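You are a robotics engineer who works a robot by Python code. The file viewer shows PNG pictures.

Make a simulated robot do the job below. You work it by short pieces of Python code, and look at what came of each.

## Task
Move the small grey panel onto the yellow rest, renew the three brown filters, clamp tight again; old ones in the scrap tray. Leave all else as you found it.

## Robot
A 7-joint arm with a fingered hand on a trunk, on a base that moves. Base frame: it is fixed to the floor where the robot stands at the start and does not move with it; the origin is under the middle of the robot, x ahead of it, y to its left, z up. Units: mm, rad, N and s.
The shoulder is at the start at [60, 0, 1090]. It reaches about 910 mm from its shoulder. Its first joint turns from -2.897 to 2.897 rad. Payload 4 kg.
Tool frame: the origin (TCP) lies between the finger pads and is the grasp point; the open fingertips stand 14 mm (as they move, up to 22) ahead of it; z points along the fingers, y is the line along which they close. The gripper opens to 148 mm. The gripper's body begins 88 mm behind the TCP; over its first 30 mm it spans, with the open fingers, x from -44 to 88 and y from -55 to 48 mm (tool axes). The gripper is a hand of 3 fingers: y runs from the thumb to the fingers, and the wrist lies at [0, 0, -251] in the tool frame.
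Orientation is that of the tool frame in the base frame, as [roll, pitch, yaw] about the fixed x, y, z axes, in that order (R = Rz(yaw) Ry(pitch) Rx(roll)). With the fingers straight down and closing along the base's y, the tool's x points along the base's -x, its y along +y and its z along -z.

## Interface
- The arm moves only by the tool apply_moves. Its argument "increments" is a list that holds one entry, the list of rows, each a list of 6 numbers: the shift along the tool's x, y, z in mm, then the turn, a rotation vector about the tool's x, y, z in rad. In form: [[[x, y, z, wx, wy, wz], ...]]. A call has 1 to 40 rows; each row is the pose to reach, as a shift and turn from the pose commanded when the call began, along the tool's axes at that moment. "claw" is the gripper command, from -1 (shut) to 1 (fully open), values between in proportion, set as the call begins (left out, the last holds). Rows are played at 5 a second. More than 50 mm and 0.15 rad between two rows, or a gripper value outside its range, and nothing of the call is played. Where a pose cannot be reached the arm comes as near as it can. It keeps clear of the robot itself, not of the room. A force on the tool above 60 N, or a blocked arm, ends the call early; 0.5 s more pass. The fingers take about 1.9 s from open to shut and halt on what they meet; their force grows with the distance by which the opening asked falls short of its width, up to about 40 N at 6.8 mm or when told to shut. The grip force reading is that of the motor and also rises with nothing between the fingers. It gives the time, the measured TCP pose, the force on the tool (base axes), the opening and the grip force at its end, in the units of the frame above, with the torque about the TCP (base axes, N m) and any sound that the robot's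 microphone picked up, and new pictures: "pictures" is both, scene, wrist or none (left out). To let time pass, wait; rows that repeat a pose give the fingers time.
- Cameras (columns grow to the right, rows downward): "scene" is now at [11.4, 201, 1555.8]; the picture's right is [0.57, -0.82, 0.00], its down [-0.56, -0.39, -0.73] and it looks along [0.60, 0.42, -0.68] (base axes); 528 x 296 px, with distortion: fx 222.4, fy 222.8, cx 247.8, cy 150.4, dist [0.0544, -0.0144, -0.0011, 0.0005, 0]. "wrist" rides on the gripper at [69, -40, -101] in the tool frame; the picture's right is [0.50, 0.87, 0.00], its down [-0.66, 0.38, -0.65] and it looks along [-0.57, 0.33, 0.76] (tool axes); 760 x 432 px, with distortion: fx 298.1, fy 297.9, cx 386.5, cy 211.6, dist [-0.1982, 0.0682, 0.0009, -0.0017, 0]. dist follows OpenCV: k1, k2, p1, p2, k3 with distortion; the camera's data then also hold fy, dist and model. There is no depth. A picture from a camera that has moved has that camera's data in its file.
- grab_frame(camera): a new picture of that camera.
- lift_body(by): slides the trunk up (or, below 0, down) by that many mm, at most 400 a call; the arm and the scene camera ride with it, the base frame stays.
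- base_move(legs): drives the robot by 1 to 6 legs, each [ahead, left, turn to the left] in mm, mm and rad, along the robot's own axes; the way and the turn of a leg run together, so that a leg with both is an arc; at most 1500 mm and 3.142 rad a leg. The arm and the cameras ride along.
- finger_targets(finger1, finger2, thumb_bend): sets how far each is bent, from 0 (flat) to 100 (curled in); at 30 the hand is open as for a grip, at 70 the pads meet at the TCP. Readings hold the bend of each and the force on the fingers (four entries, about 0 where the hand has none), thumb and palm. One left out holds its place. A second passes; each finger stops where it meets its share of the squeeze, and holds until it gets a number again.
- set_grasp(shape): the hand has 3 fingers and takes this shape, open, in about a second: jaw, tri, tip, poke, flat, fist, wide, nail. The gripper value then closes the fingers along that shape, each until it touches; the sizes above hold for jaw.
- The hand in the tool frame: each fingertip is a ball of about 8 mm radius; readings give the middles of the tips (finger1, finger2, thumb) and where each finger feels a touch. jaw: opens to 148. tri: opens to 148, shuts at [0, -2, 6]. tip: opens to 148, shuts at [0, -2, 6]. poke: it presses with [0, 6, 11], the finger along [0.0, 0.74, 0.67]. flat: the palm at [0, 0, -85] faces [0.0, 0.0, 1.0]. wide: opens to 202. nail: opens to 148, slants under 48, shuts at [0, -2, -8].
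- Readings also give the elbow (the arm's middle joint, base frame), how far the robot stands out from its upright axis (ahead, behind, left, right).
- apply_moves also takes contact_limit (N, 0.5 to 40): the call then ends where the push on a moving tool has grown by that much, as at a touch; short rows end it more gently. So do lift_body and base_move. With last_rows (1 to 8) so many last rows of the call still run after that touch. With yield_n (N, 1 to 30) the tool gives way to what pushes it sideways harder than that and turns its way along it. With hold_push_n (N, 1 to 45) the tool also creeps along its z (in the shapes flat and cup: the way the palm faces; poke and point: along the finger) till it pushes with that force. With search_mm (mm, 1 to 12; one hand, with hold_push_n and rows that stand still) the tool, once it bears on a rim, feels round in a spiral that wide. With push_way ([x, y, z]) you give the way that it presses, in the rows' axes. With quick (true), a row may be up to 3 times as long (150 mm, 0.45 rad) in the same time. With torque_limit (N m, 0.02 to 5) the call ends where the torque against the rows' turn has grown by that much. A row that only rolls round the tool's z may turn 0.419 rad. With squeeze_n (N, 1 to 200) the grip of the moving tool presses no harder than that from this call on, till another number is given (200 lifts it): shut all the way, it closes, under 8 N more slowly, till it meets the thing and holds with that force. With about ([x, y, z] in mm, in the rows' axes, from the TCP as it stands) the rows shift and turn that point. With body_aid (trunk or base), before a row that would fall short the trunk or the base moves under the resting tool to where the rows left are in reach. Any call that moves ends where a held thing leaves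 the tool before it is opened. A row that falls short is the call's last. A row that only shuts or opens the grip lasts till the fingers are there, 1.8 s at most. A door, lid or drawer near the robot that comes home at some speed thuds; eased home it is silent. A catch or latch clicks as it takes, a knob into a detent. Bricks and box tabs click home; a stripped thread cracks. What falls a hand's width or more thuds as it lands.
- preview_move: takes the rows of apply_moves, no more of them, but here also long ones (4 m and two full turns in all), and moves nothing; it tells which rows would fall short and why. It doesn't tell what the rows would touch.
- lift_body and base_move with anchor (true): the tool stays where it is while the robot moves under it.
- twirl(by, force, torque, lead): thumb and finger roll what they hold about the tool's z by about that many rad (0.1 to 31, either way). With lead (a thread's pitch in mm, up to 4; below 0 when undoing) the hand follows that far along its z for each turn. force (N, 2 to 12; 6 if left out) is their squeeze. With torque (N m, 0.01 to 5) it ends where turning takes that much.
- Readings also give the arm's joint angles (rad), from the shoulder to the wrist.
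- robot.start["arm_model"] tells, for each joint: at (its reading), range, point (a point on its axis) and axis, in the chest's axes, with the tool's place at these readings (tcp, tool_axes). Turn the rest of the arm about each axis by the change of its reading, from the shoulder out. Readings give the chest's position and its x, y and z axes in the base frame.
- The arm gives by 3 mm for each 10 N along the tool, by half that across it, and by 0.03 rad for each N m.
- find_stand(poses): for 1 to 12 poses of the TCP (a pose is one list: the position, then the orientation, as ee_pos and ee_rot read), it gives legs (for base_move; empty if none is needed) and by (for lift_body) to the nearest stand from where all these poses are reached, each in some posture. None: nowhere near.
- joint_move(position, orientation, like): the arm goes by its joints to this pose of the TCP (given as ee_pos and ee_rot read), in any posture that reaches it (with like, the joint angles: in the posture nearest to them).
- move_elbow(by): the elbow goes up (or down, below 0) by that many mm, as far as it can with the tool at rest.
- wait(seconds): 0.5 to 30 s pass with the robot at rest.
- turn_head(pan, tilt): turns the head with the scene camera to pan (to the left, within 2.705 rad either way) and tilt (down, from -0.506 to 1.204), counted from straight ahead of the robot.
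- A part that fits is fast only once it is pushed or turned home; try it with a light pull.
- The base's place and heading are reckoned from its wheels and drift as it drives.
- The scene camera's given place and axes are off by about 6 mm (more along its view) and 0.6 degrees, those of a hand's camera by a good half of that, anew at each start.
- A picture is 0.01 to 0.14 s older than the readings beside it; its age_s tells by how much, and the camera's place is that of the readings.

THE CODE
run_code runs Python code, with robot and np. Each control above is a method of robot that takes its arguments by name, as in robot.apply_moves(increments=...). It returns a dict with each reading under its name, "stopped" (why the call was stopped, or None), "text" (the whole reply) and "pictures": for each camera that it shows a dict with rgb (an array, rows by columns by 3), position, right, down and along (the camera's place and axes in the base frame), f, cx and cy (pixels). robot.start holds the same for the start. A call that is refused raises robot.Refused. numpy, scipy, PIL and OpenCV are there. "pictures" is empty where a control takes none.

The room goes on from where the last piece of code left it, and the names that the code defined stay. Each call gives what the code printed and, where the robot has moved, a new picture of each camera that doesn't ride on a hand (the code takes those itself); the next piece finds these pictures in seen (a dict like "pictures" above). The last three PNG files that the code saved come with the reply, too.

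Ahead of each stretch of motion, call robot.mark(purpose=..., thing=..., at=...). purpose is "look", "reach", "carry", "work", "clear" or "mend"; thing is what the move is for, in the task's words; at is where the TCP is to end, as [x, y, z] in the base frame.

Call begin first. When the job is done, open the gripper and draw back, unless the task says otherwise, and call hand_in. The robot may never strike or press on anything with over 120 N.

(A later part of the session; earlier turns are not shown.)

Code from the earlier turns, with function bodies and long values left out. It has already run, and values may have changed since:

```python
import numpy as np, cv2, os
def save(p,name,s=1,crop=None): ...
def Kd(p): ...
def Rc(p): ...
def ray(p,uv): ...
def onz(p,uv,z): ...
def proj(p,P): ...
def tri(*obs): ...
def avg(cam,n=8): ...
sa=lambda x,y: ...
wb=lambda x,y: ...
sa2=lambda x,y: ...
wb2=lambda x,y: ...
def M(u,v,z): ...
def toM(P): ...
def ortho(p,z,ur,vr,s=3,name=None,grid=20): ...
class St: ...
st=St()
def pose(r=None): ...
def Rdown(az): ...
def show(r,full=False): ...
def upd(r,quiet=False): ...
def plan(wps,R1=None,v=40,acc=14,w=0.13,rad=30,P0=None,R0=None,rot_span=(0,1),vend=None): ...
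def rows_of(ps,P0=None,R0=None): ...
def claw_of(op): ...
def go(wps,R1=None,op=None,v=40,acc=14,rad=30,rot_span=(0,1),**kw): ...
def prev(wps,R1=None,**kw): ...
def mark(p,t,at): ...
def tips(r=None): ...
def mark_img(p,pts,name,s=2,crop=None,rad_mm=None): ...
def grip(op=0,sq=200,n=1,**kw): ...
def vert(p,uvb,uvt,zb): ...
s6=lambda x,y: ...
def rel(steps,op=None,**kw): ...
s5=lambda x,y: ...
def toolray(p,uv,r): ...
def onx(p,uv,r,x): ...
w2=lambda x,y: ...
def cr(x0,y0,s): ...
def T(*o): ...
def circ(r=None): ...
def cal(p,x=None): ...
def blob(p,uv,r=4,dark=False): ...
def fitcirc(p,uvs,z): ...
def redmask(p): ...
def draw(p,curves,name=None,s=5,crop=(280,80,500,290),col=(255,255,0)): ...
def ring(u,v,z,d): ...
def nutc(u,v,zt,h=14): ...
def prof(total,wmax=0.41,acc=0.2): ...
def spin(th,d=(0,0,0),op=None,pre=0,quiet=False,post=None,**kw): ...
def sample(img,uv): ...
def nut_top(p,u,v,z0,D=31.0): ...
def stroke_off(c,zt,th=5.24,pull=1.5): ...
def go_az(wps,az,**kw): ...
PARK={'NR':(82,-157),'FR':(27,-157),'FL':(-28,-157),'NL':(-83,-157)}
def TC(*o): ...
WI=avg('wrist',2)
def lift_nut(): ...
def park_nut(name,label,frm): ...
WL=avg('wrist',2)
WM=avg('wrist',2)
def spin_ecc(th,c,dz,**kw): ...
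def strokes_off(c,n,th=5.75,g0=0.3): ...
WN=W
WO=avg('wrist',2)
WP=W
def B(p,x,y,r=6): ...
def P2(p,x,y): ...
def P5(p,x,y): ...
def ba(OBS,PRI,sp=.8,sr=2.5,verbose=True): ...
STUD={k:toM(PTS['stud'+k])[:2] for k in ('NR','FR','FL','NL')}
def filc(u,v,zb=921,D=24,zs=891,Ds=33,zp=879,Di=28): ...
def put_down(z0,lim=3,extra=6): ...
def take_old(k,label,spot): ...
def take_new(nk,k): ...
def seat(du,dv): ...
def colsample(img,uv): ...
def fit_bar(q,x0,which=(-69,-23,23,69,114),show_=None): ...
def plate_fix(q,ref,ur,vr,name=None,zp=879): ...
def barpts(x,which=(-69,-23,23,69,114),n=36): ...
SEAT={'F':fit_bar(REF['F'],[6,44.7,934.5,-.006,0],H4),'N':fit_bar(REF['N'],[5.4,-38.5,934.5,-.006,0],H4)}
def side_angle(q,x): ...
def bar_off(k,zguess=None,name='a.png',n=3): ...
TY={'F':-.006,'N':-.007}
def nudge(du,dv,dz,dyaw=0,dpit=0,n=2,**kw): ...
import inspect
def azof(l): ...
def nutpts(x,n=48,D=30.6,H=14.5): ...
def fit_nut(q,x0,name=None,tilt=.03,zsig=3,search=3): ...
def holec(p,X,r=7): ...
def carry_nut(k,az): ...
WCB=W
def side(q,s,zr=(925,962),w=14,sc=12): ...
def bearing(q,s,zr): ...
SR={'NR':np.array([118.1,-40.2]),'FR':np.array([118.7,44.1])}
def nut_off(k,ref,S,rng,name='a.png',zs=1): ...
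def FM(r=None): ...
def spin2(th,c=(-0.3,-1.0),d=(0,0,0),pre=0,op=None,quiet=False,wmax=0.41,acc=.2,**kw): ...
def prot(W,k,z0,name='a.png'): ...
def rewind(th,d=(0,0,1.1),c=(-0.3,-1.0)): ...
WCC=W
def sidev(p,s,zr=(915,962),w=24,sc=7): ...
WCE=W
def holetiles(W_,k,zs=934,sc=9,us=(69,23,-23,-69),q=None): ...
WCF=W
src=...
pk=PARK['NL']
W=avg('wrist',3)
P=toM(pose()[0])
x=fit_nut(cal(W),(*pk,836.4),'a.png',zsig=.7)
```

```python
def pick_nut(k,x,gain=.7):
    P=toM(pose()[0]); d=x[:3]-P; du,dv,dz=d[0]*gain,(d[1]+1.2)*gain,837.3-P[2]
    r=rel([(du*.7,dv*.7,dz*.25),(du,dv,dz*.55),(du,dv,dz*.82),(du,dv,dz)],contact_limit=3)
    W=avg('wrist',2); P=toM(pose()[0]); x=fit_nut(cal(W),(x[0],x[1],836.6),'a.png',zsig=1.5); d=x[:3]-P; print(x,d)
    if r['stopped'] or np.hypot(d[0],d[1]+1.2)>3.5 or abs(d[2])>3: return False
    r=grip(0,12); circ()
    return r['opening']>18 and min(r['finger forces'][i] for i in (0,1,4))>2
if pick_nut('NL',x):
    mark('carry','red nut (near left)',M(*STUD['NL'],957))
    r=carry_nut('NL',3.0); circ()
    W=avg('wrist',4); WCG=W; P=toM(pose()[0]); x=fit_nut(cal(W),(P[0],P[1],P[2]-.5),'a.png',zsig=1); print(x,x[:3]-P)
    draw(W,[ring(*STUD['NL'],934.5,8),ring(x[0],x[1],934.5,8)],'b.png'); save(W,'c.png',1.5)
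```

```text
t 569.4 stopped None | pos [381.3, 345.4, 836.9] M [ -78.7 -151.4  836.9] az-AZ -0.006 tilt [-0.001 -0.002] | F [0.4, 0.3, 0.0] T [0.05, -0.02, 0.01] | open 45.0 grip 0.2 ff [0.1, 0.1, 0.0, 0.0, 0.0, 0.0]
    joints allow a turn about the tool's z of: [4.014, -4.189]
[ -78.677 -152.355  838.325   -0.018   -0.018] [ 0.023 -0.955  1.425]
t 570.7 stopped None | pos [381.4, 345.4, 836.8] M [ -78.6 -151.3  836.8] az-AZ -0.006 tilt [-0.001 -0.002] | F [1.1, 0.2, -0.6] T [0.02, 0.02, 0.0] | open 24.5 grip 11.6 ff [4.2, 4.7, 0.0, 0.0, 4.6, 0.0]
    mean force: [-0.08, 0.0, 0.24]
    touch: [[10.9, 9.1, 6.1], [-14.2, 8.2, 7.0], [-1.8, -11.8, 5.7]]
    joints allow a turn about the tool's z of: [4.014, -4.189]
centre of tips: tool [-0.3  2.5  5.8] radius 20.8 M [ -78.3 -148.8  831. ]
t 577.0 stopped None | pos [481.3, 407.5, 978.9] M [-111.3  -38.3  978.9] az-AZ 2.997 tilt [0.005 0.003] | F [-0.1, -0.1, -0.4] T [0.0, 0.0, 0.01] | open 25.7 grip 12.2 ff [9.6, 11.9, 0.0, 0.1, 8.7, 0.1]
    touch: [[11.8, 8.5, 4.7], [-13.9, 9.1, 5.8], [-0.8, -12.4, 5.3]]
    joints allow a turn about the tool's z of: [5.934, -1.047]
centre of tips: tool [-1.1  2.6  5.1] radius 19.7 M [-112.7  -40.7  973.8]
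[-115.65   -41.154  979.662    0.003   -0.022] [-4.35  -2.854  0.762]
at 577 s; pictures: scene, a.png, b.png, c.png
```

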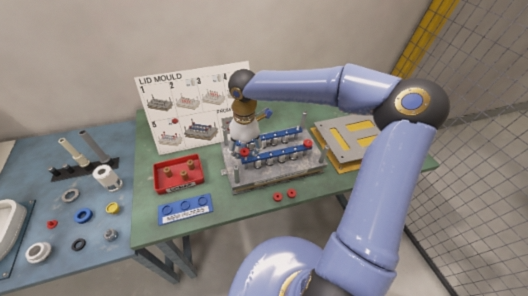

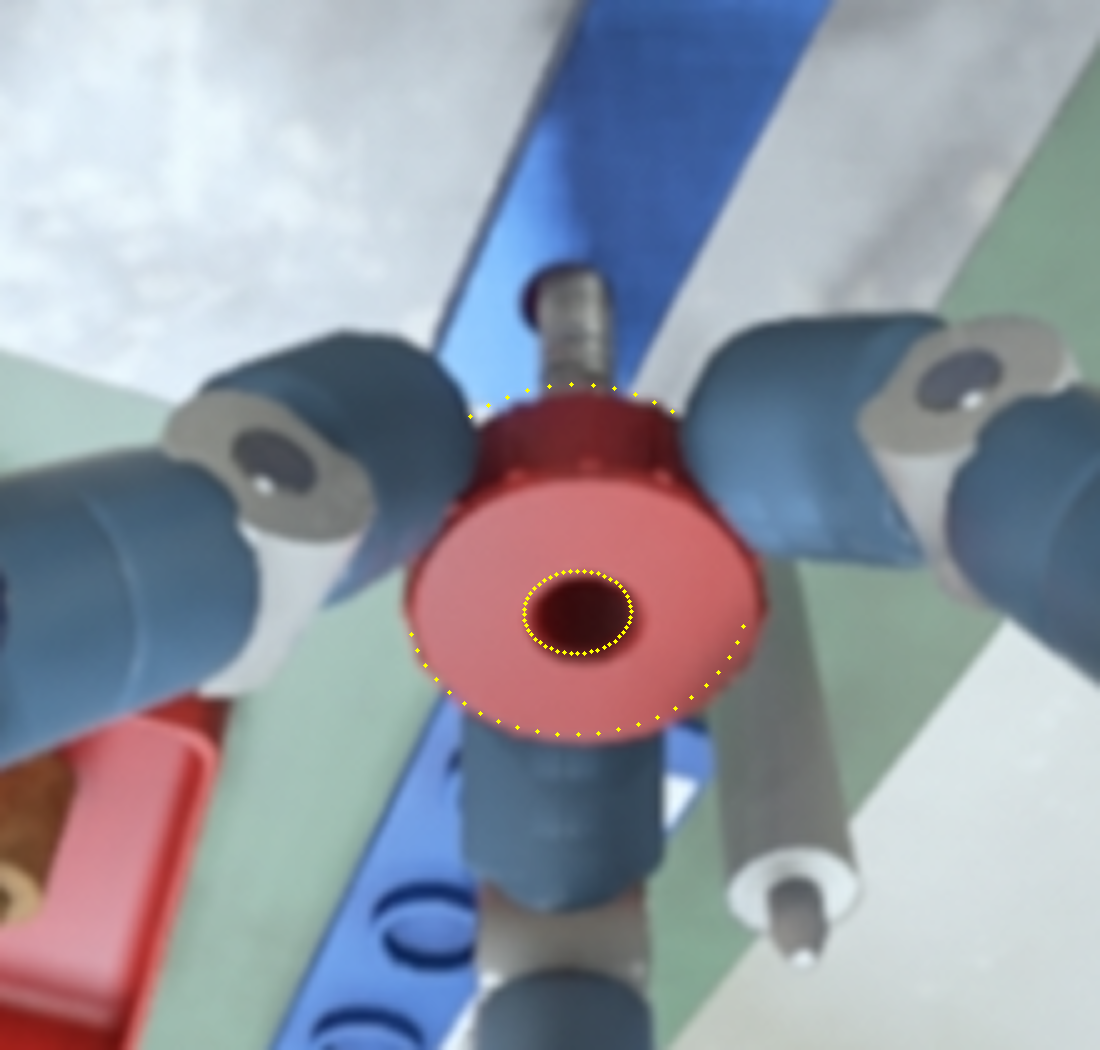

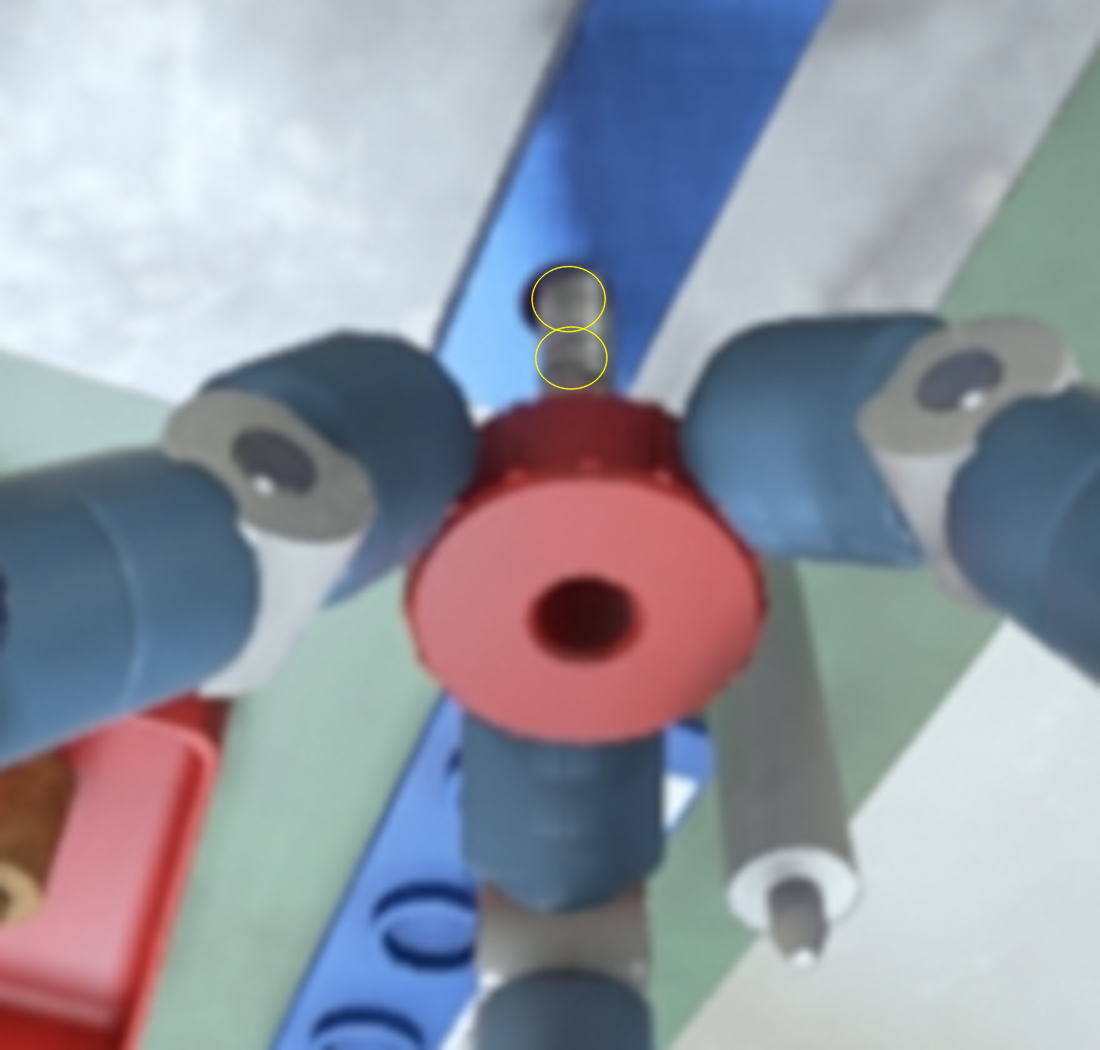

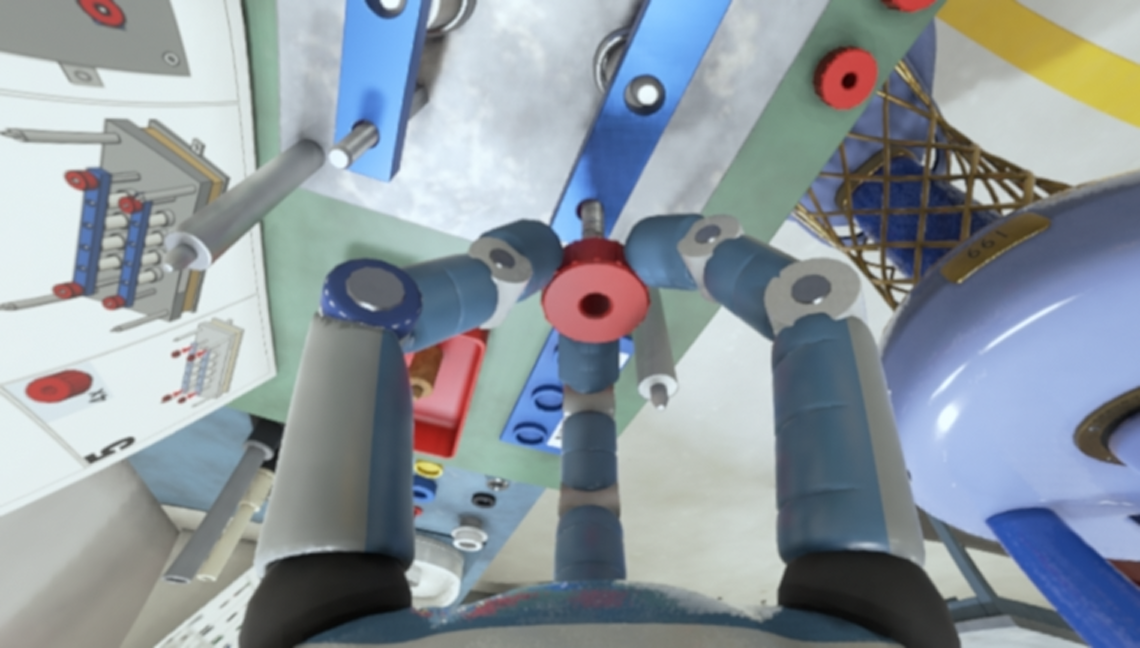

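```python
RL=((-175,10),(-105,110))
q=cal(WCG); LREF=q
x=fit_nut(q,(-116,-42,979.5),'b.png',zsig=1); print(x)
qM=plate_fix(cal(WM),q,*RL); qN=plate_fix(cal(WN),q,*RL); qP=plate_fix(cal(WP),q,*RL); qO=plate_fix(cal(WO),q,*RL); qL=plate_fix(cal(WL),q,*RL)
ims=[]
for nm,q_,k in (('now',q,'NL'),('P',qP,'NL'),('now',q,'FL'),('P',qP,'FL'),('N',qN,'FL')):
    im,off,wd,n=bearing(q_,STUD[k],(938,943)); print(nm,k,'off %.2f width %.2f'%(off,wd),n.round(2)); ims.append(im)
for nm,q_,k in (('M',qM,'NL'),('L',qL,'NL'),('O',qO,'NL'),('M',qM,'FL')):
    xx=fit_nut(q_,(*STUD[k],951.3),None,zsig=.3,tilt=.005); o=toM(q_['position']); d=STUD[k]-o[:2]; d/=np.linalg.norm(d); n=np.array([d[1],-d[0]])
    print(nm,k,xx[:3].round(2),'off %.2f'%((xx[:2]-STUD[k])@n),n.round(2))
    ims.append(side(q_,STUD[k])[0])
save(np.hstack(ims),'a.png',.6)
```

```text
[-116.168  -42.163  979.92     0.032    0.005]
  plate fix [-1.084 -1.614  1.029 -0.002] n 7 rms 0.04
  plate fix [ 0.392 -0.305  0.485  0.   ] n 29 rms 0.06
  plate fix [-0.967 -1.679 -0.471  0.002] n 144 rms 0.06
  plate fix [-0.526 -1.309  0.631 -0.003] n 83 rms 0.07
  plate fix [ 0.009 -1.371  1.629 -0.005] n 7 rms 0.11
now NL off -0.54 width 8.25 [-0.4   0.92]
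P NL off -0.79 width 7.92 [-0.37  0.93]
now FL off -1.46 width 7.42 [0.61 0.79]
P FL off -1.58 width 7.50 [0.6 0.8]
N FL off -0.87 width 8.08 [-0.37  0.93]
M NL [-110.77  -41.86  951.27] off 0.69 [-0.96  0.29]
L NL [-110.65  -41.    951.25] off 0.73 [-0.95  0.32]
O NL [-109.95  -39.25  951.82] off 0.13 [-0.79  0.61]
M FL [-109.5    44.28  951.6 ] off -0.11 [-0.82  0.57]
at 577 s; pictures: b.png, a.png
```

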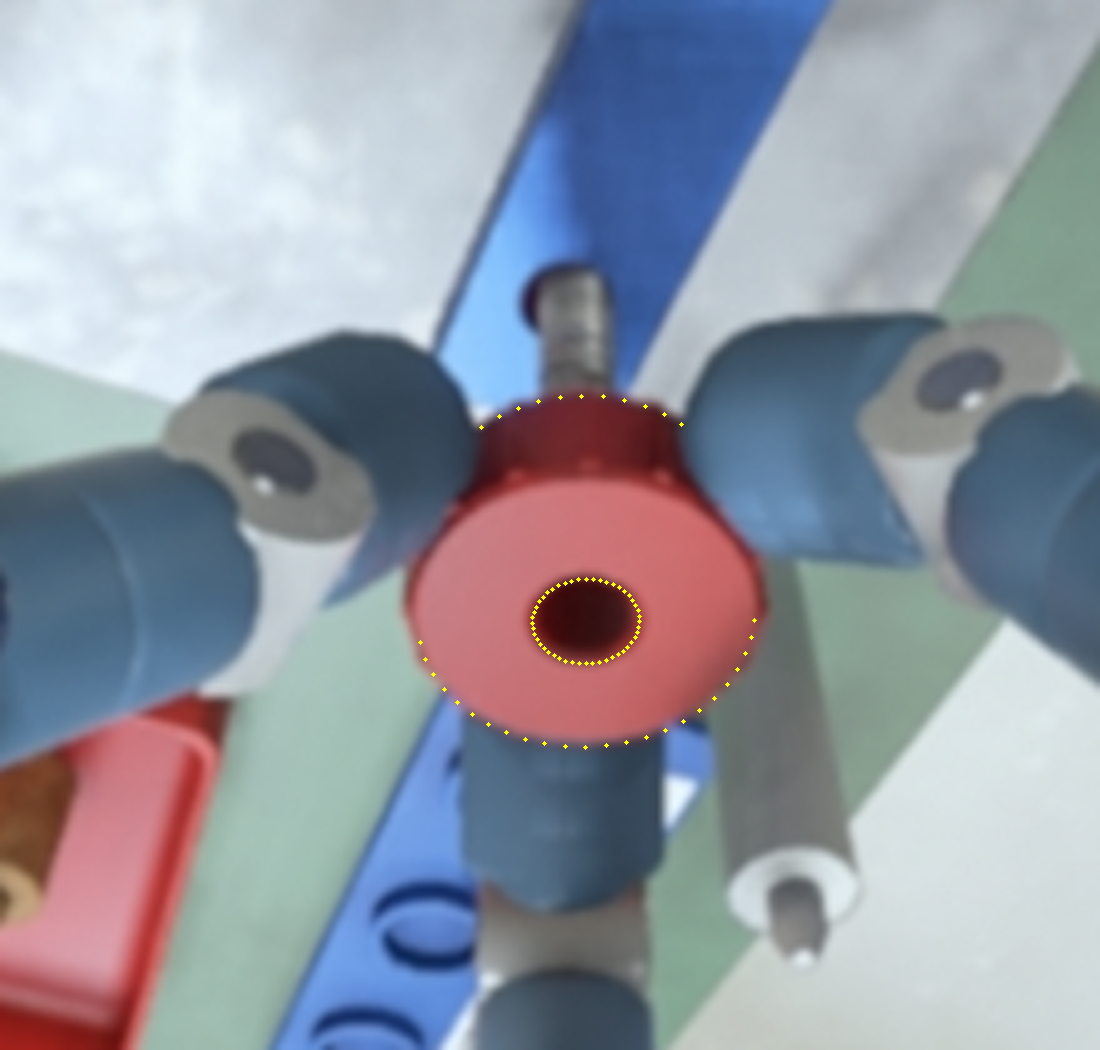

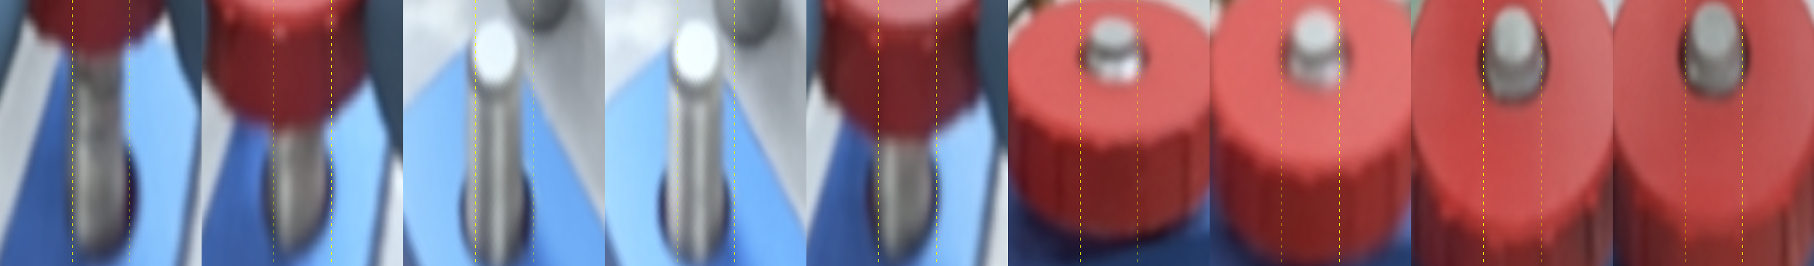

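```python
SR['NL']=np.array([-110.0,-39.3]); SR['FL']=np.array([-109.1,44.9])
def nut_off(k,ref,rng,name='a.png'):
    """the nut keeps its place in the camera's frame: refit it from there"""
    W=avg('wrist',3); q=plate_fix(cal(W),ref,*rng); S=SR[k]
    x0=toM(np.array(q['position'])+Rc(q)@st.nc)
    x=fit_nut(q,x0,name,zsig=.3)
    print('nut',x.round(3),'| nut - stud: du %.2f dv %.2f top z %.1f'%(x[0]-S[0],x[1]-S[1],x[2])); st.W=W; st.q=q
    return x[0]-S[0],x[1]-S[1],x[2]
st.nc=Rc(q).T@(M(*x[:3])-np.array(q['position']))
r=nudge(5.4,2.9,-6,n=3)
o=nut_off('NL',LREF,RL)
```

```text
t 577.7 stopped None | pos [486.6, 402.1, 974.2] M [-104.6  -34.6  974.2] az-AZ 2.997 tilt [0.005 0.005] | F [-0.3, -0.2, 0.2] T [-0.01, 0.02, -0.01] | open 25.6 grip 11.9 ff [9.6, 11.9, 0.0, 0.0, 8.8, 0.0]
    touch: [[11.9, 8.7, 5.3], [-14.3, 8.7, 5.7], [-0.3, -12.7, 5.5]]
    joints allow a turn about the tool's z of: [5.934, -1.047]
  plate fix [-0.851 -1.831  0.075 -0.   ] n 127 rms 0.06
nut [-108.929  -38.752  974.138    0.032    0.018] | nut - stud: du 1.07 dv 0.55 top z 974.1
at 578 s; pictures: scene, a.png
```

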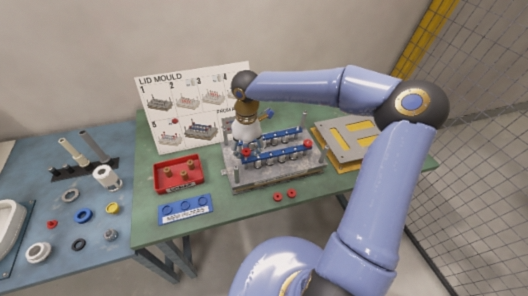

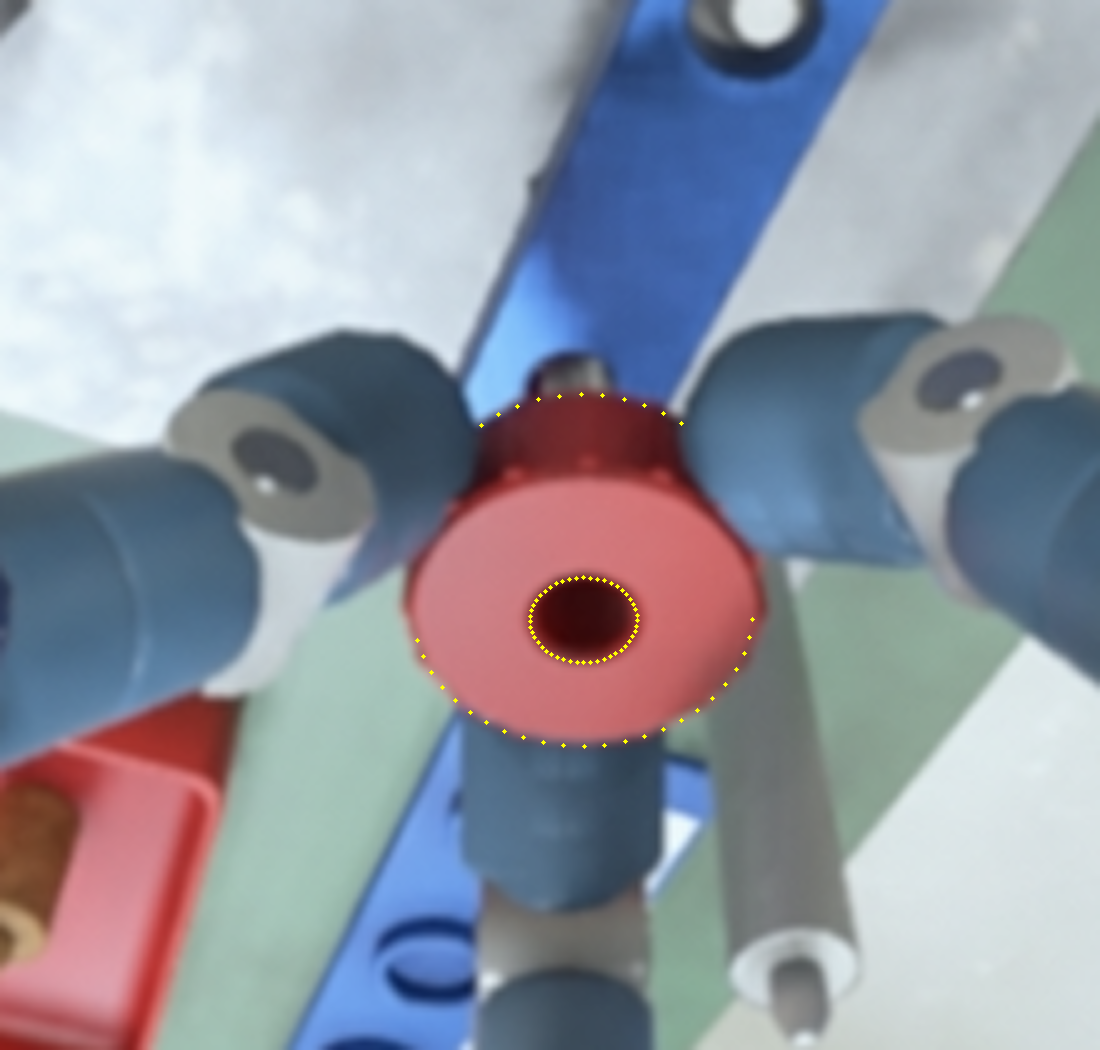

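```python
def slide_on(du,dv,top):
    D=top-956.5
    zs=[1.5,3,4.5,6.5,9,12]+[z for z in (15,) if z<D-2]+[D-1.5,D,D+1.2,D+2.4]
    r=rel([(du,dv,-z) for z in zs],contact_limit=5); print(FM()); return r
r=slide_on(-0.8,-0.45,974.1)
o=nut_off('NL',LREF,RL); c_=circ()
```

```text
t 579.3 stopped stopped in row 5: the force on the tool changed by as much as was asked; the commanded pose now lies on the row's line, as far along as the tool got | pos [485.9, 402.3, 969.0] M [-105.   -35.3  969. ] az-AZ 2.997 tilt [0.005 0.005] | F [-0.1, 1.9, 0.9] T [0.02, 0.01, 0.02] | open 25.8 grip 11.8 ff [9.1, 13.0, 0.0, 0.1, 9.2, 0.0]
    touch: [[11.7, 8.2, 4.8], [-13.9, 8.1, 4.3], [-0.6, -12.6, 5.2]]
    joints allow a turn about the tool's z of: [5.934, -1.047]
    stopped in row 5: the force on the tool changed by as much as was asked; the commanded pose now lies on the row's line, as far along as the tool got
[-1.9  0.4  0.9]
  plate fix [-0.673 -1.916 -1.215 -0.001] n 131 rms 0.04
nut [-110.068  -39.747  970.265    0.058    0.024] | nut - stud: du -0.07 dv -0.45 top z 970.3
centre of tips: tool [-1.1  2.6  5.1] radius 19.7 M [-106.4  -37.6  963.9]
at 579 s; pictures: scene, a.png
```

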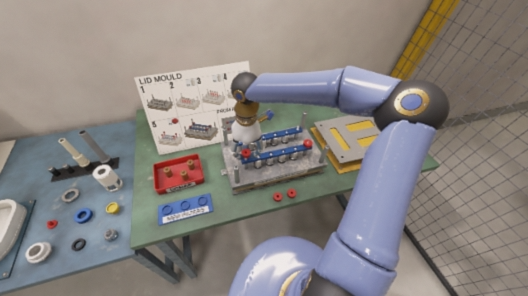

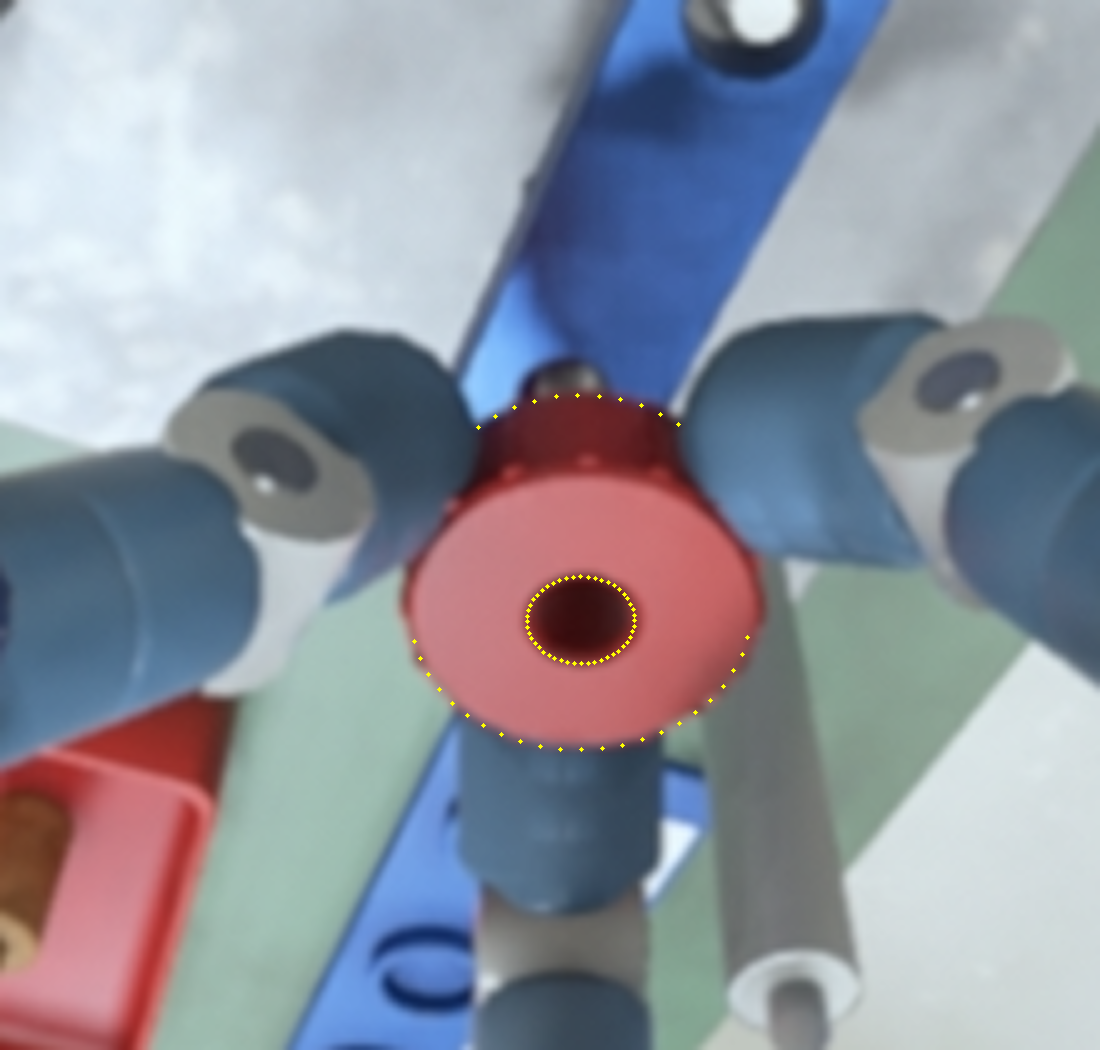

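```python
r=rel([(-0.8,0.2,-z) for z in (1,3,6,9,11,13,14.5,16,17)],contact_limit=6); print(FM())
o=nut_off('NL',LREF,RL); c_=circ()
```

```text
t 580.5 stopped stopped in row 4: the force on the tool changed by as much as was asked; the commanded pose now lies on the row's line, as far along as the tool got | pos [486.1, 402.8, 969.0] M [-105.4  -34.9  969. ] az-AZ 2.997 tilt [0.005 0.005] | F [-1.5, 2.1, -0.9] T [0.03, -0.02, 0.03] | open 25.9 grip 11.7 ff [8.8, 13.1, 0.0, 0.0, 8.6, 0.1]
    touch: [[11.6, 9.5, 5.4], [-14.4, 7.6, 5.1], [-0.8, -11.4, 5.1]]
    joints allow a turn about the tool's z of: [5.934, -1.047]
    stopped in row 4: the force on the tool changed by as much as was asked; the commanded pose now lies on the row's line, as far along as the tool got
[-2.4 -0.9 -0.9]
  plate fix [-0.459 -1.464  0.781  0.001] n 128 rms 0.05
nut [-110.659  -39.481  968.358    0.06     0.037] | nut - stud: du -0.66 dv -0.18 top z 968.4
centre of tips: tool [-1.1  2.6  5.1] radius 19.7 M [-106.9  -37.3  963.9]
at 581 s; pictures: scene, a.png
```

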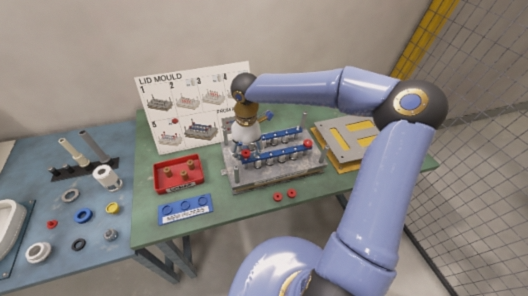

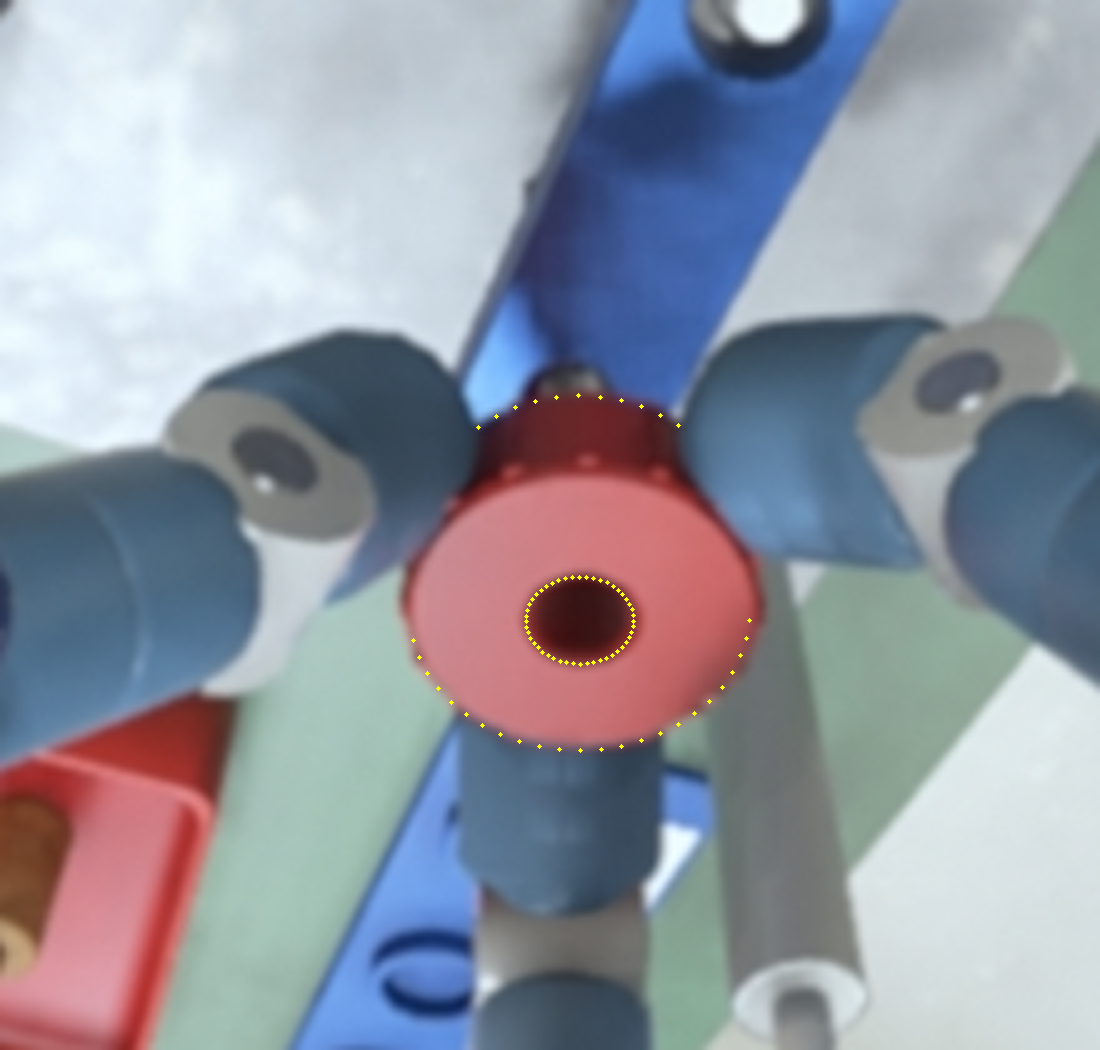

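```python
r=rel([(-1.2,-0.5,0),(-1.3,-0.55,-0.7)]+[(-1.3,-0.55,-z) for z in (2.5,5,8,10.5,12.5,14,15.3)],contact_limit=7); print(FM())
o=nut_off('NL',LREF,RL); c_=circ()
```

```text
t 582.6 stopped None | pos [484.4, 403.8, 955.3] M [-106.9  -36.3  955.3] az-AZ 2.996 tilt [0.005 0.003] | F [2.5, 1.9, 3.7] T [-0.01, -0.03, 0.01] | open 26.1 grip 12.2 ff [9.0, 11.9, 0.0, 0.0, 10.0, 0.1]
    touch: [[12.0, 9.2, 5.5], [-13.9, 8.0, 5.3], [-1.8, -13.8, 4.6]]
    joints allow a turn about the tool's z of: [6.283, -1.047]
[-1.1  2.9  3.7]
  plate fix [-1.025 -1.777  0.457  0.003] n 97 rms 0.05
nut [-110.335  -39.544  955.588    0.092    0.025] | nut - stud: du -0.33 dv -0.24 top z 955.6
centre of tips: tool [-1.1  2.3  5.2] radius 19.9 M [-108.2  -38.3  950.1]
at 583 s; pictures: scene, a.png
```

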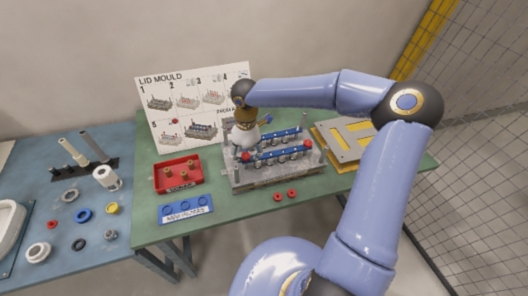

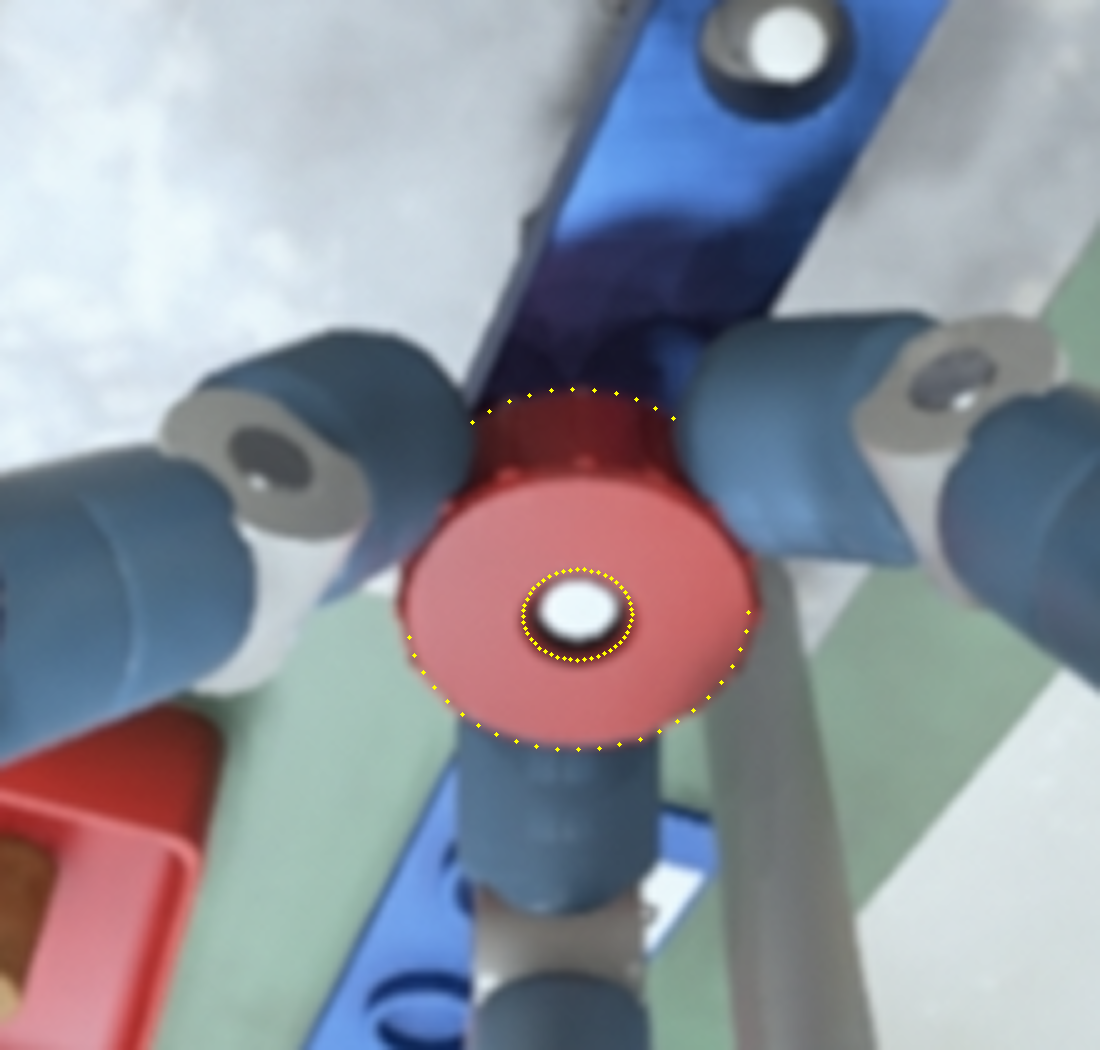

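```python
mark('work','red nut (near left)',M(*STUD['NL'],951))
prot(st.W,'NL',956,None)
r=spin2(5.75,c=(-1.1,2.4),d=(0,0.4,-1.0),torque_limit=0.15)
W=avg('wrist',3); p_=prot(W,'NL',955.5)
if not r['stopped']:
    r=rewind(-5.75,(-1.4,-2.9,1.2),c=(-1.1,2.4))
    r=spin2(5.75,d=(0,0,-1.1),pre=1,op=0,squeeze_n=12,torque_limit=0.15)
    W=avg('wrist',3); p_=prot(W,'NL',954.5); circ()
```

```text
nut [-109.   -37.4  955.9] stud above nut top -1.20 (miss 0.2 px)
t 586.4 M [-106.9  -36.2  952.8] az -2.76 j7 2.88 op 26.1 ff [8.8, 11.8, 10.3] F [-0.2  3.4  1.6] Tz 0.0  []
   nut [-107.6  -37.3  954.8] stud above nut top -0.40 (miss 0.0 px)
  rewound t 590.9 M [-108.1  -38.8  952. ] az 3.00 op 39.8 F [ 0.2 -0.7  0. ] 
t 595.4 M [-107.8  -40.   951.6] az -2.76 j7 2.87 op 25.7 ff [7.7, 8.3, 9.0] F [-2.9  0.3 -0.9] Tz 0.02  []
   nut [-108.3  -37.7  954.4] stud above nut top 0.35 (miss 0.4 px)
centre of tips: tool [-0.6 -1.4  6.1] radius 20.3 M [-108.9  -38.9  945.5]
at 595 s; pictures: scene, a.png
```

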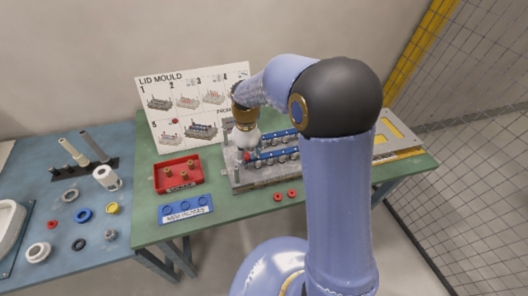

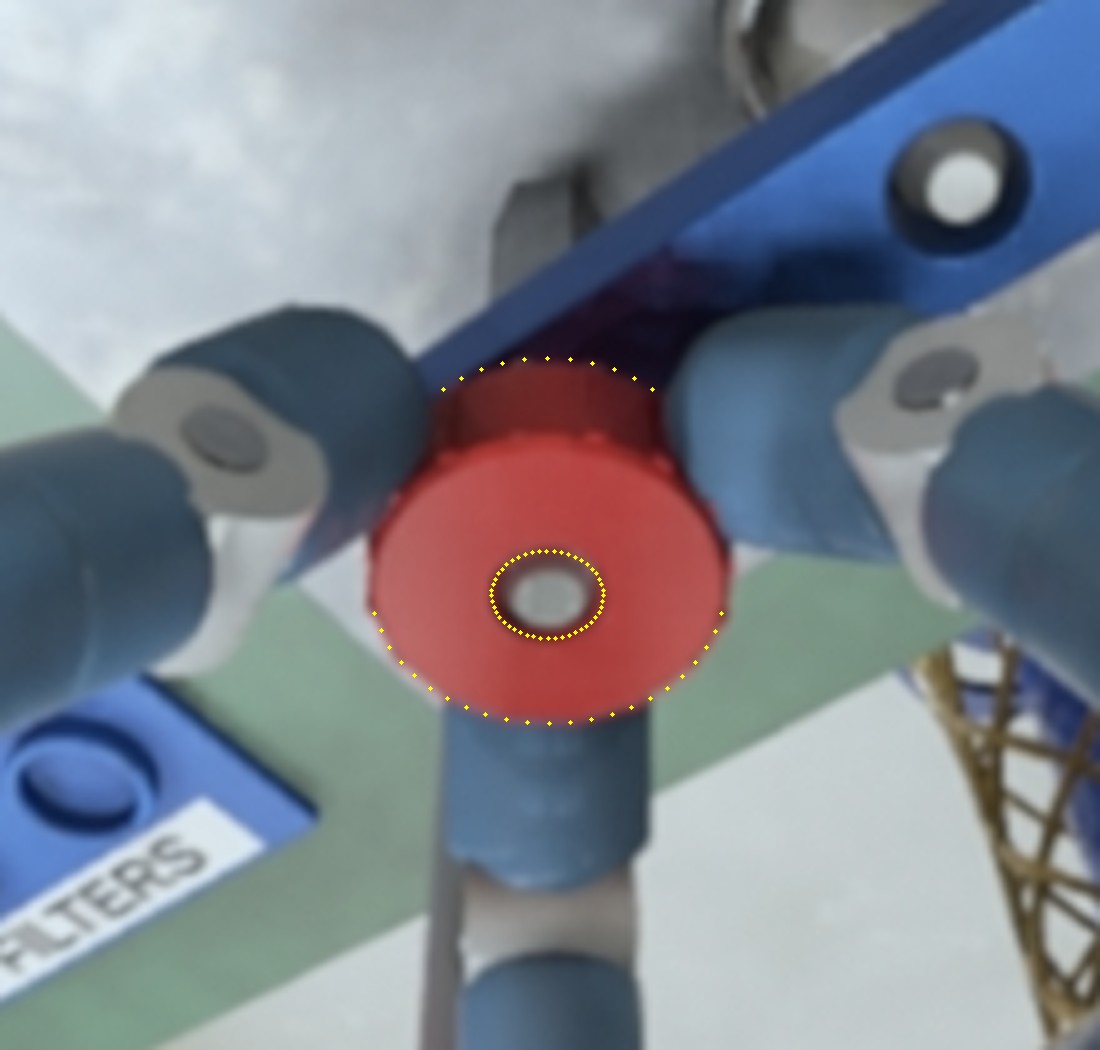

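```python
for i in range(2):
    r=rewind(-5.75,(-0.3 if i==0 else 0,0,1.0))
    if r['stopped']: break
    r=spin2(5.75,d=(0,0,-1.1),pre=1,op=0,squeeze_n=14,torque_limit=0.15)
    W=avg('wrist',3); p_=prot(W,'NL',953.3-i)
    if r['stopped']: break
```

```text
rewound t 599.7 M [-108.3  -39.4  953.1] az 3.00 op 37.6 F [-0.4  0.2  0.4] 
t 604.2 M [-107.4  -38.8  951.8] az -2.76 j7 2.86 op 23.5 ff [11.0, 14.4, 15.2] F [-2.2 -2.3 -1.1] Tz 0.04  []
   nut [-108.   -37.1  953.8] stud above nut top 1.55 (miss 0.1 px)
  rewound t 608.5 M [-107.   -39.6  953.1] az 3.00 op 39.9 F [ 0.  -0.2 -0.9] 
t 613.3 M [-106.5  -37.5  952. ] az -2.76 j7 2.88 op 24.1 ff [11.4, 12.5, 14.6] F [1.  2.8 0.5] Tz 0.03  []
   nut [-108.4  -38.2  952.6] stud above nut top 2.80 (miss 0.3 px)
at 613 s; pictures: scene, a.png
```

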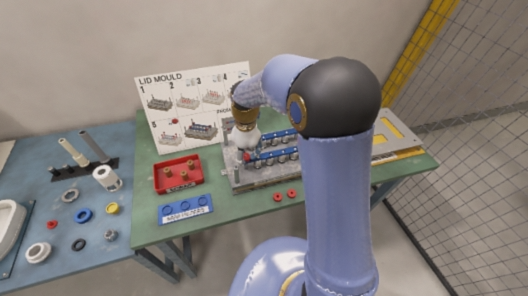

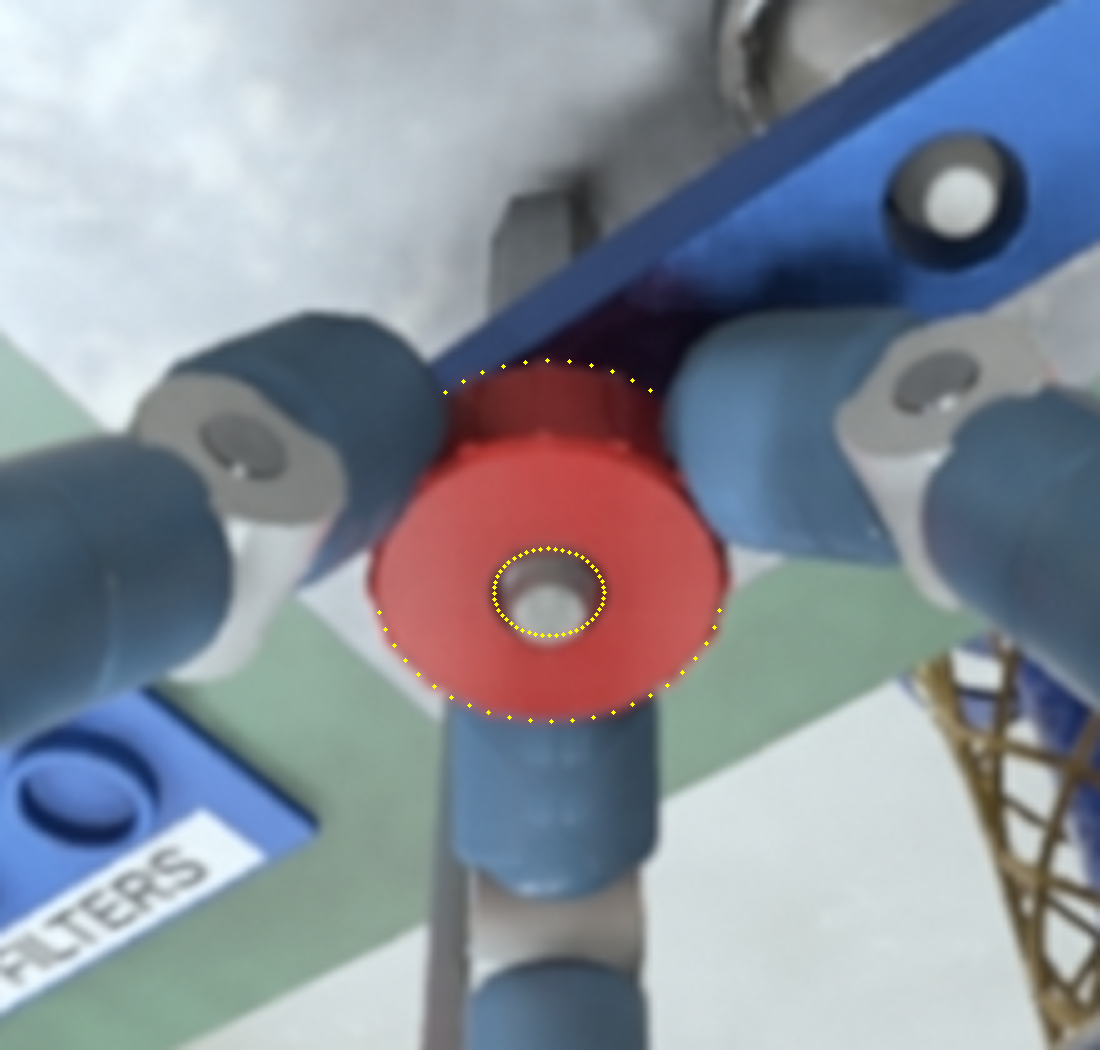

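```python
r=rewind(-5.75,(0,0,0.2))
r=spin2(5.75,d=(0,0,-0.9),pre=1,op=0,squeeze_n=20,torque_limit=0.18,wmax=.22,acc=.11); print(r['text'])
W=avg('wrist',3); p_=prot(W,'NL',951.3)
```

```text
rewound t 617.6 M [-107.7  -38.8  951.9] az 3.00 op 41.3 F [-0.9 -0.4  0.7] 
t 623.2 M [-108.8  -37.9  950.7] az -0.92 j7 1.22 op 26.7 ff [18.9, 20.5, 17.4] F [-2.8  0.3  0.8] Tz 0.19 stopped in row 21: the torque grew by the amount asked; the commanded pose is now the measured one []
t: 623.2
ee_pos: [482.3, 405.2, 950.7]
ee_rot: [3.141, 0.005, 0.922]
contact_force: [-0.5, 2.8, 0.8]
wrist_torque: [-0.01, 0.01, 0.19]
opening: 26.7
grip_force: 20.2
shape: tip
bend: [65.0, 64.0, 63.0]
finger forces: [18.9, 20.5, 0.0, 0.0, 17.4, 0.0]
fingertips: [[17.9, 6.4, 5.4], [-15.2, 12.1, 4.9], [0.6, -18.8, 4.8]]
touch: [[13.6, 4.4, 4.6], [-11.3, 9.1, 5.0], [-1.1, -14.7, 4.6]]
joint angles: [0.002, 0.456, 0.447, 1.85, -0.248, 0.895, 1.216]
elbow: [246.7, 266.7, 1377.5]
joints allow a turn about the tool's z of: [2.793, -4.887]
trunk travel left (down, up): [-524.0, 66.0]
robot x, y, heading: [5.7, 247.9, 0.003]
stands out: [533.0, 294.0, 330.0, 299.0]
chest position: [9.6, 250.8, 1089.2]
chest axes: [[1.0, 0.0047, 0.0], [-0.0047, 1.0, -0.0003], [0.0, 0.0003, 1.0]]
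head pan, tilt: [0.0, 0.901]
stopped in row 21: the torque grew by the amount asked; the commanded pose is now the measured one
   nut [-109.4  -37.9  952.8] stud above nut top -3.45 (miss 1.3 px)
at 623 s; pictures: scene, a.png
```

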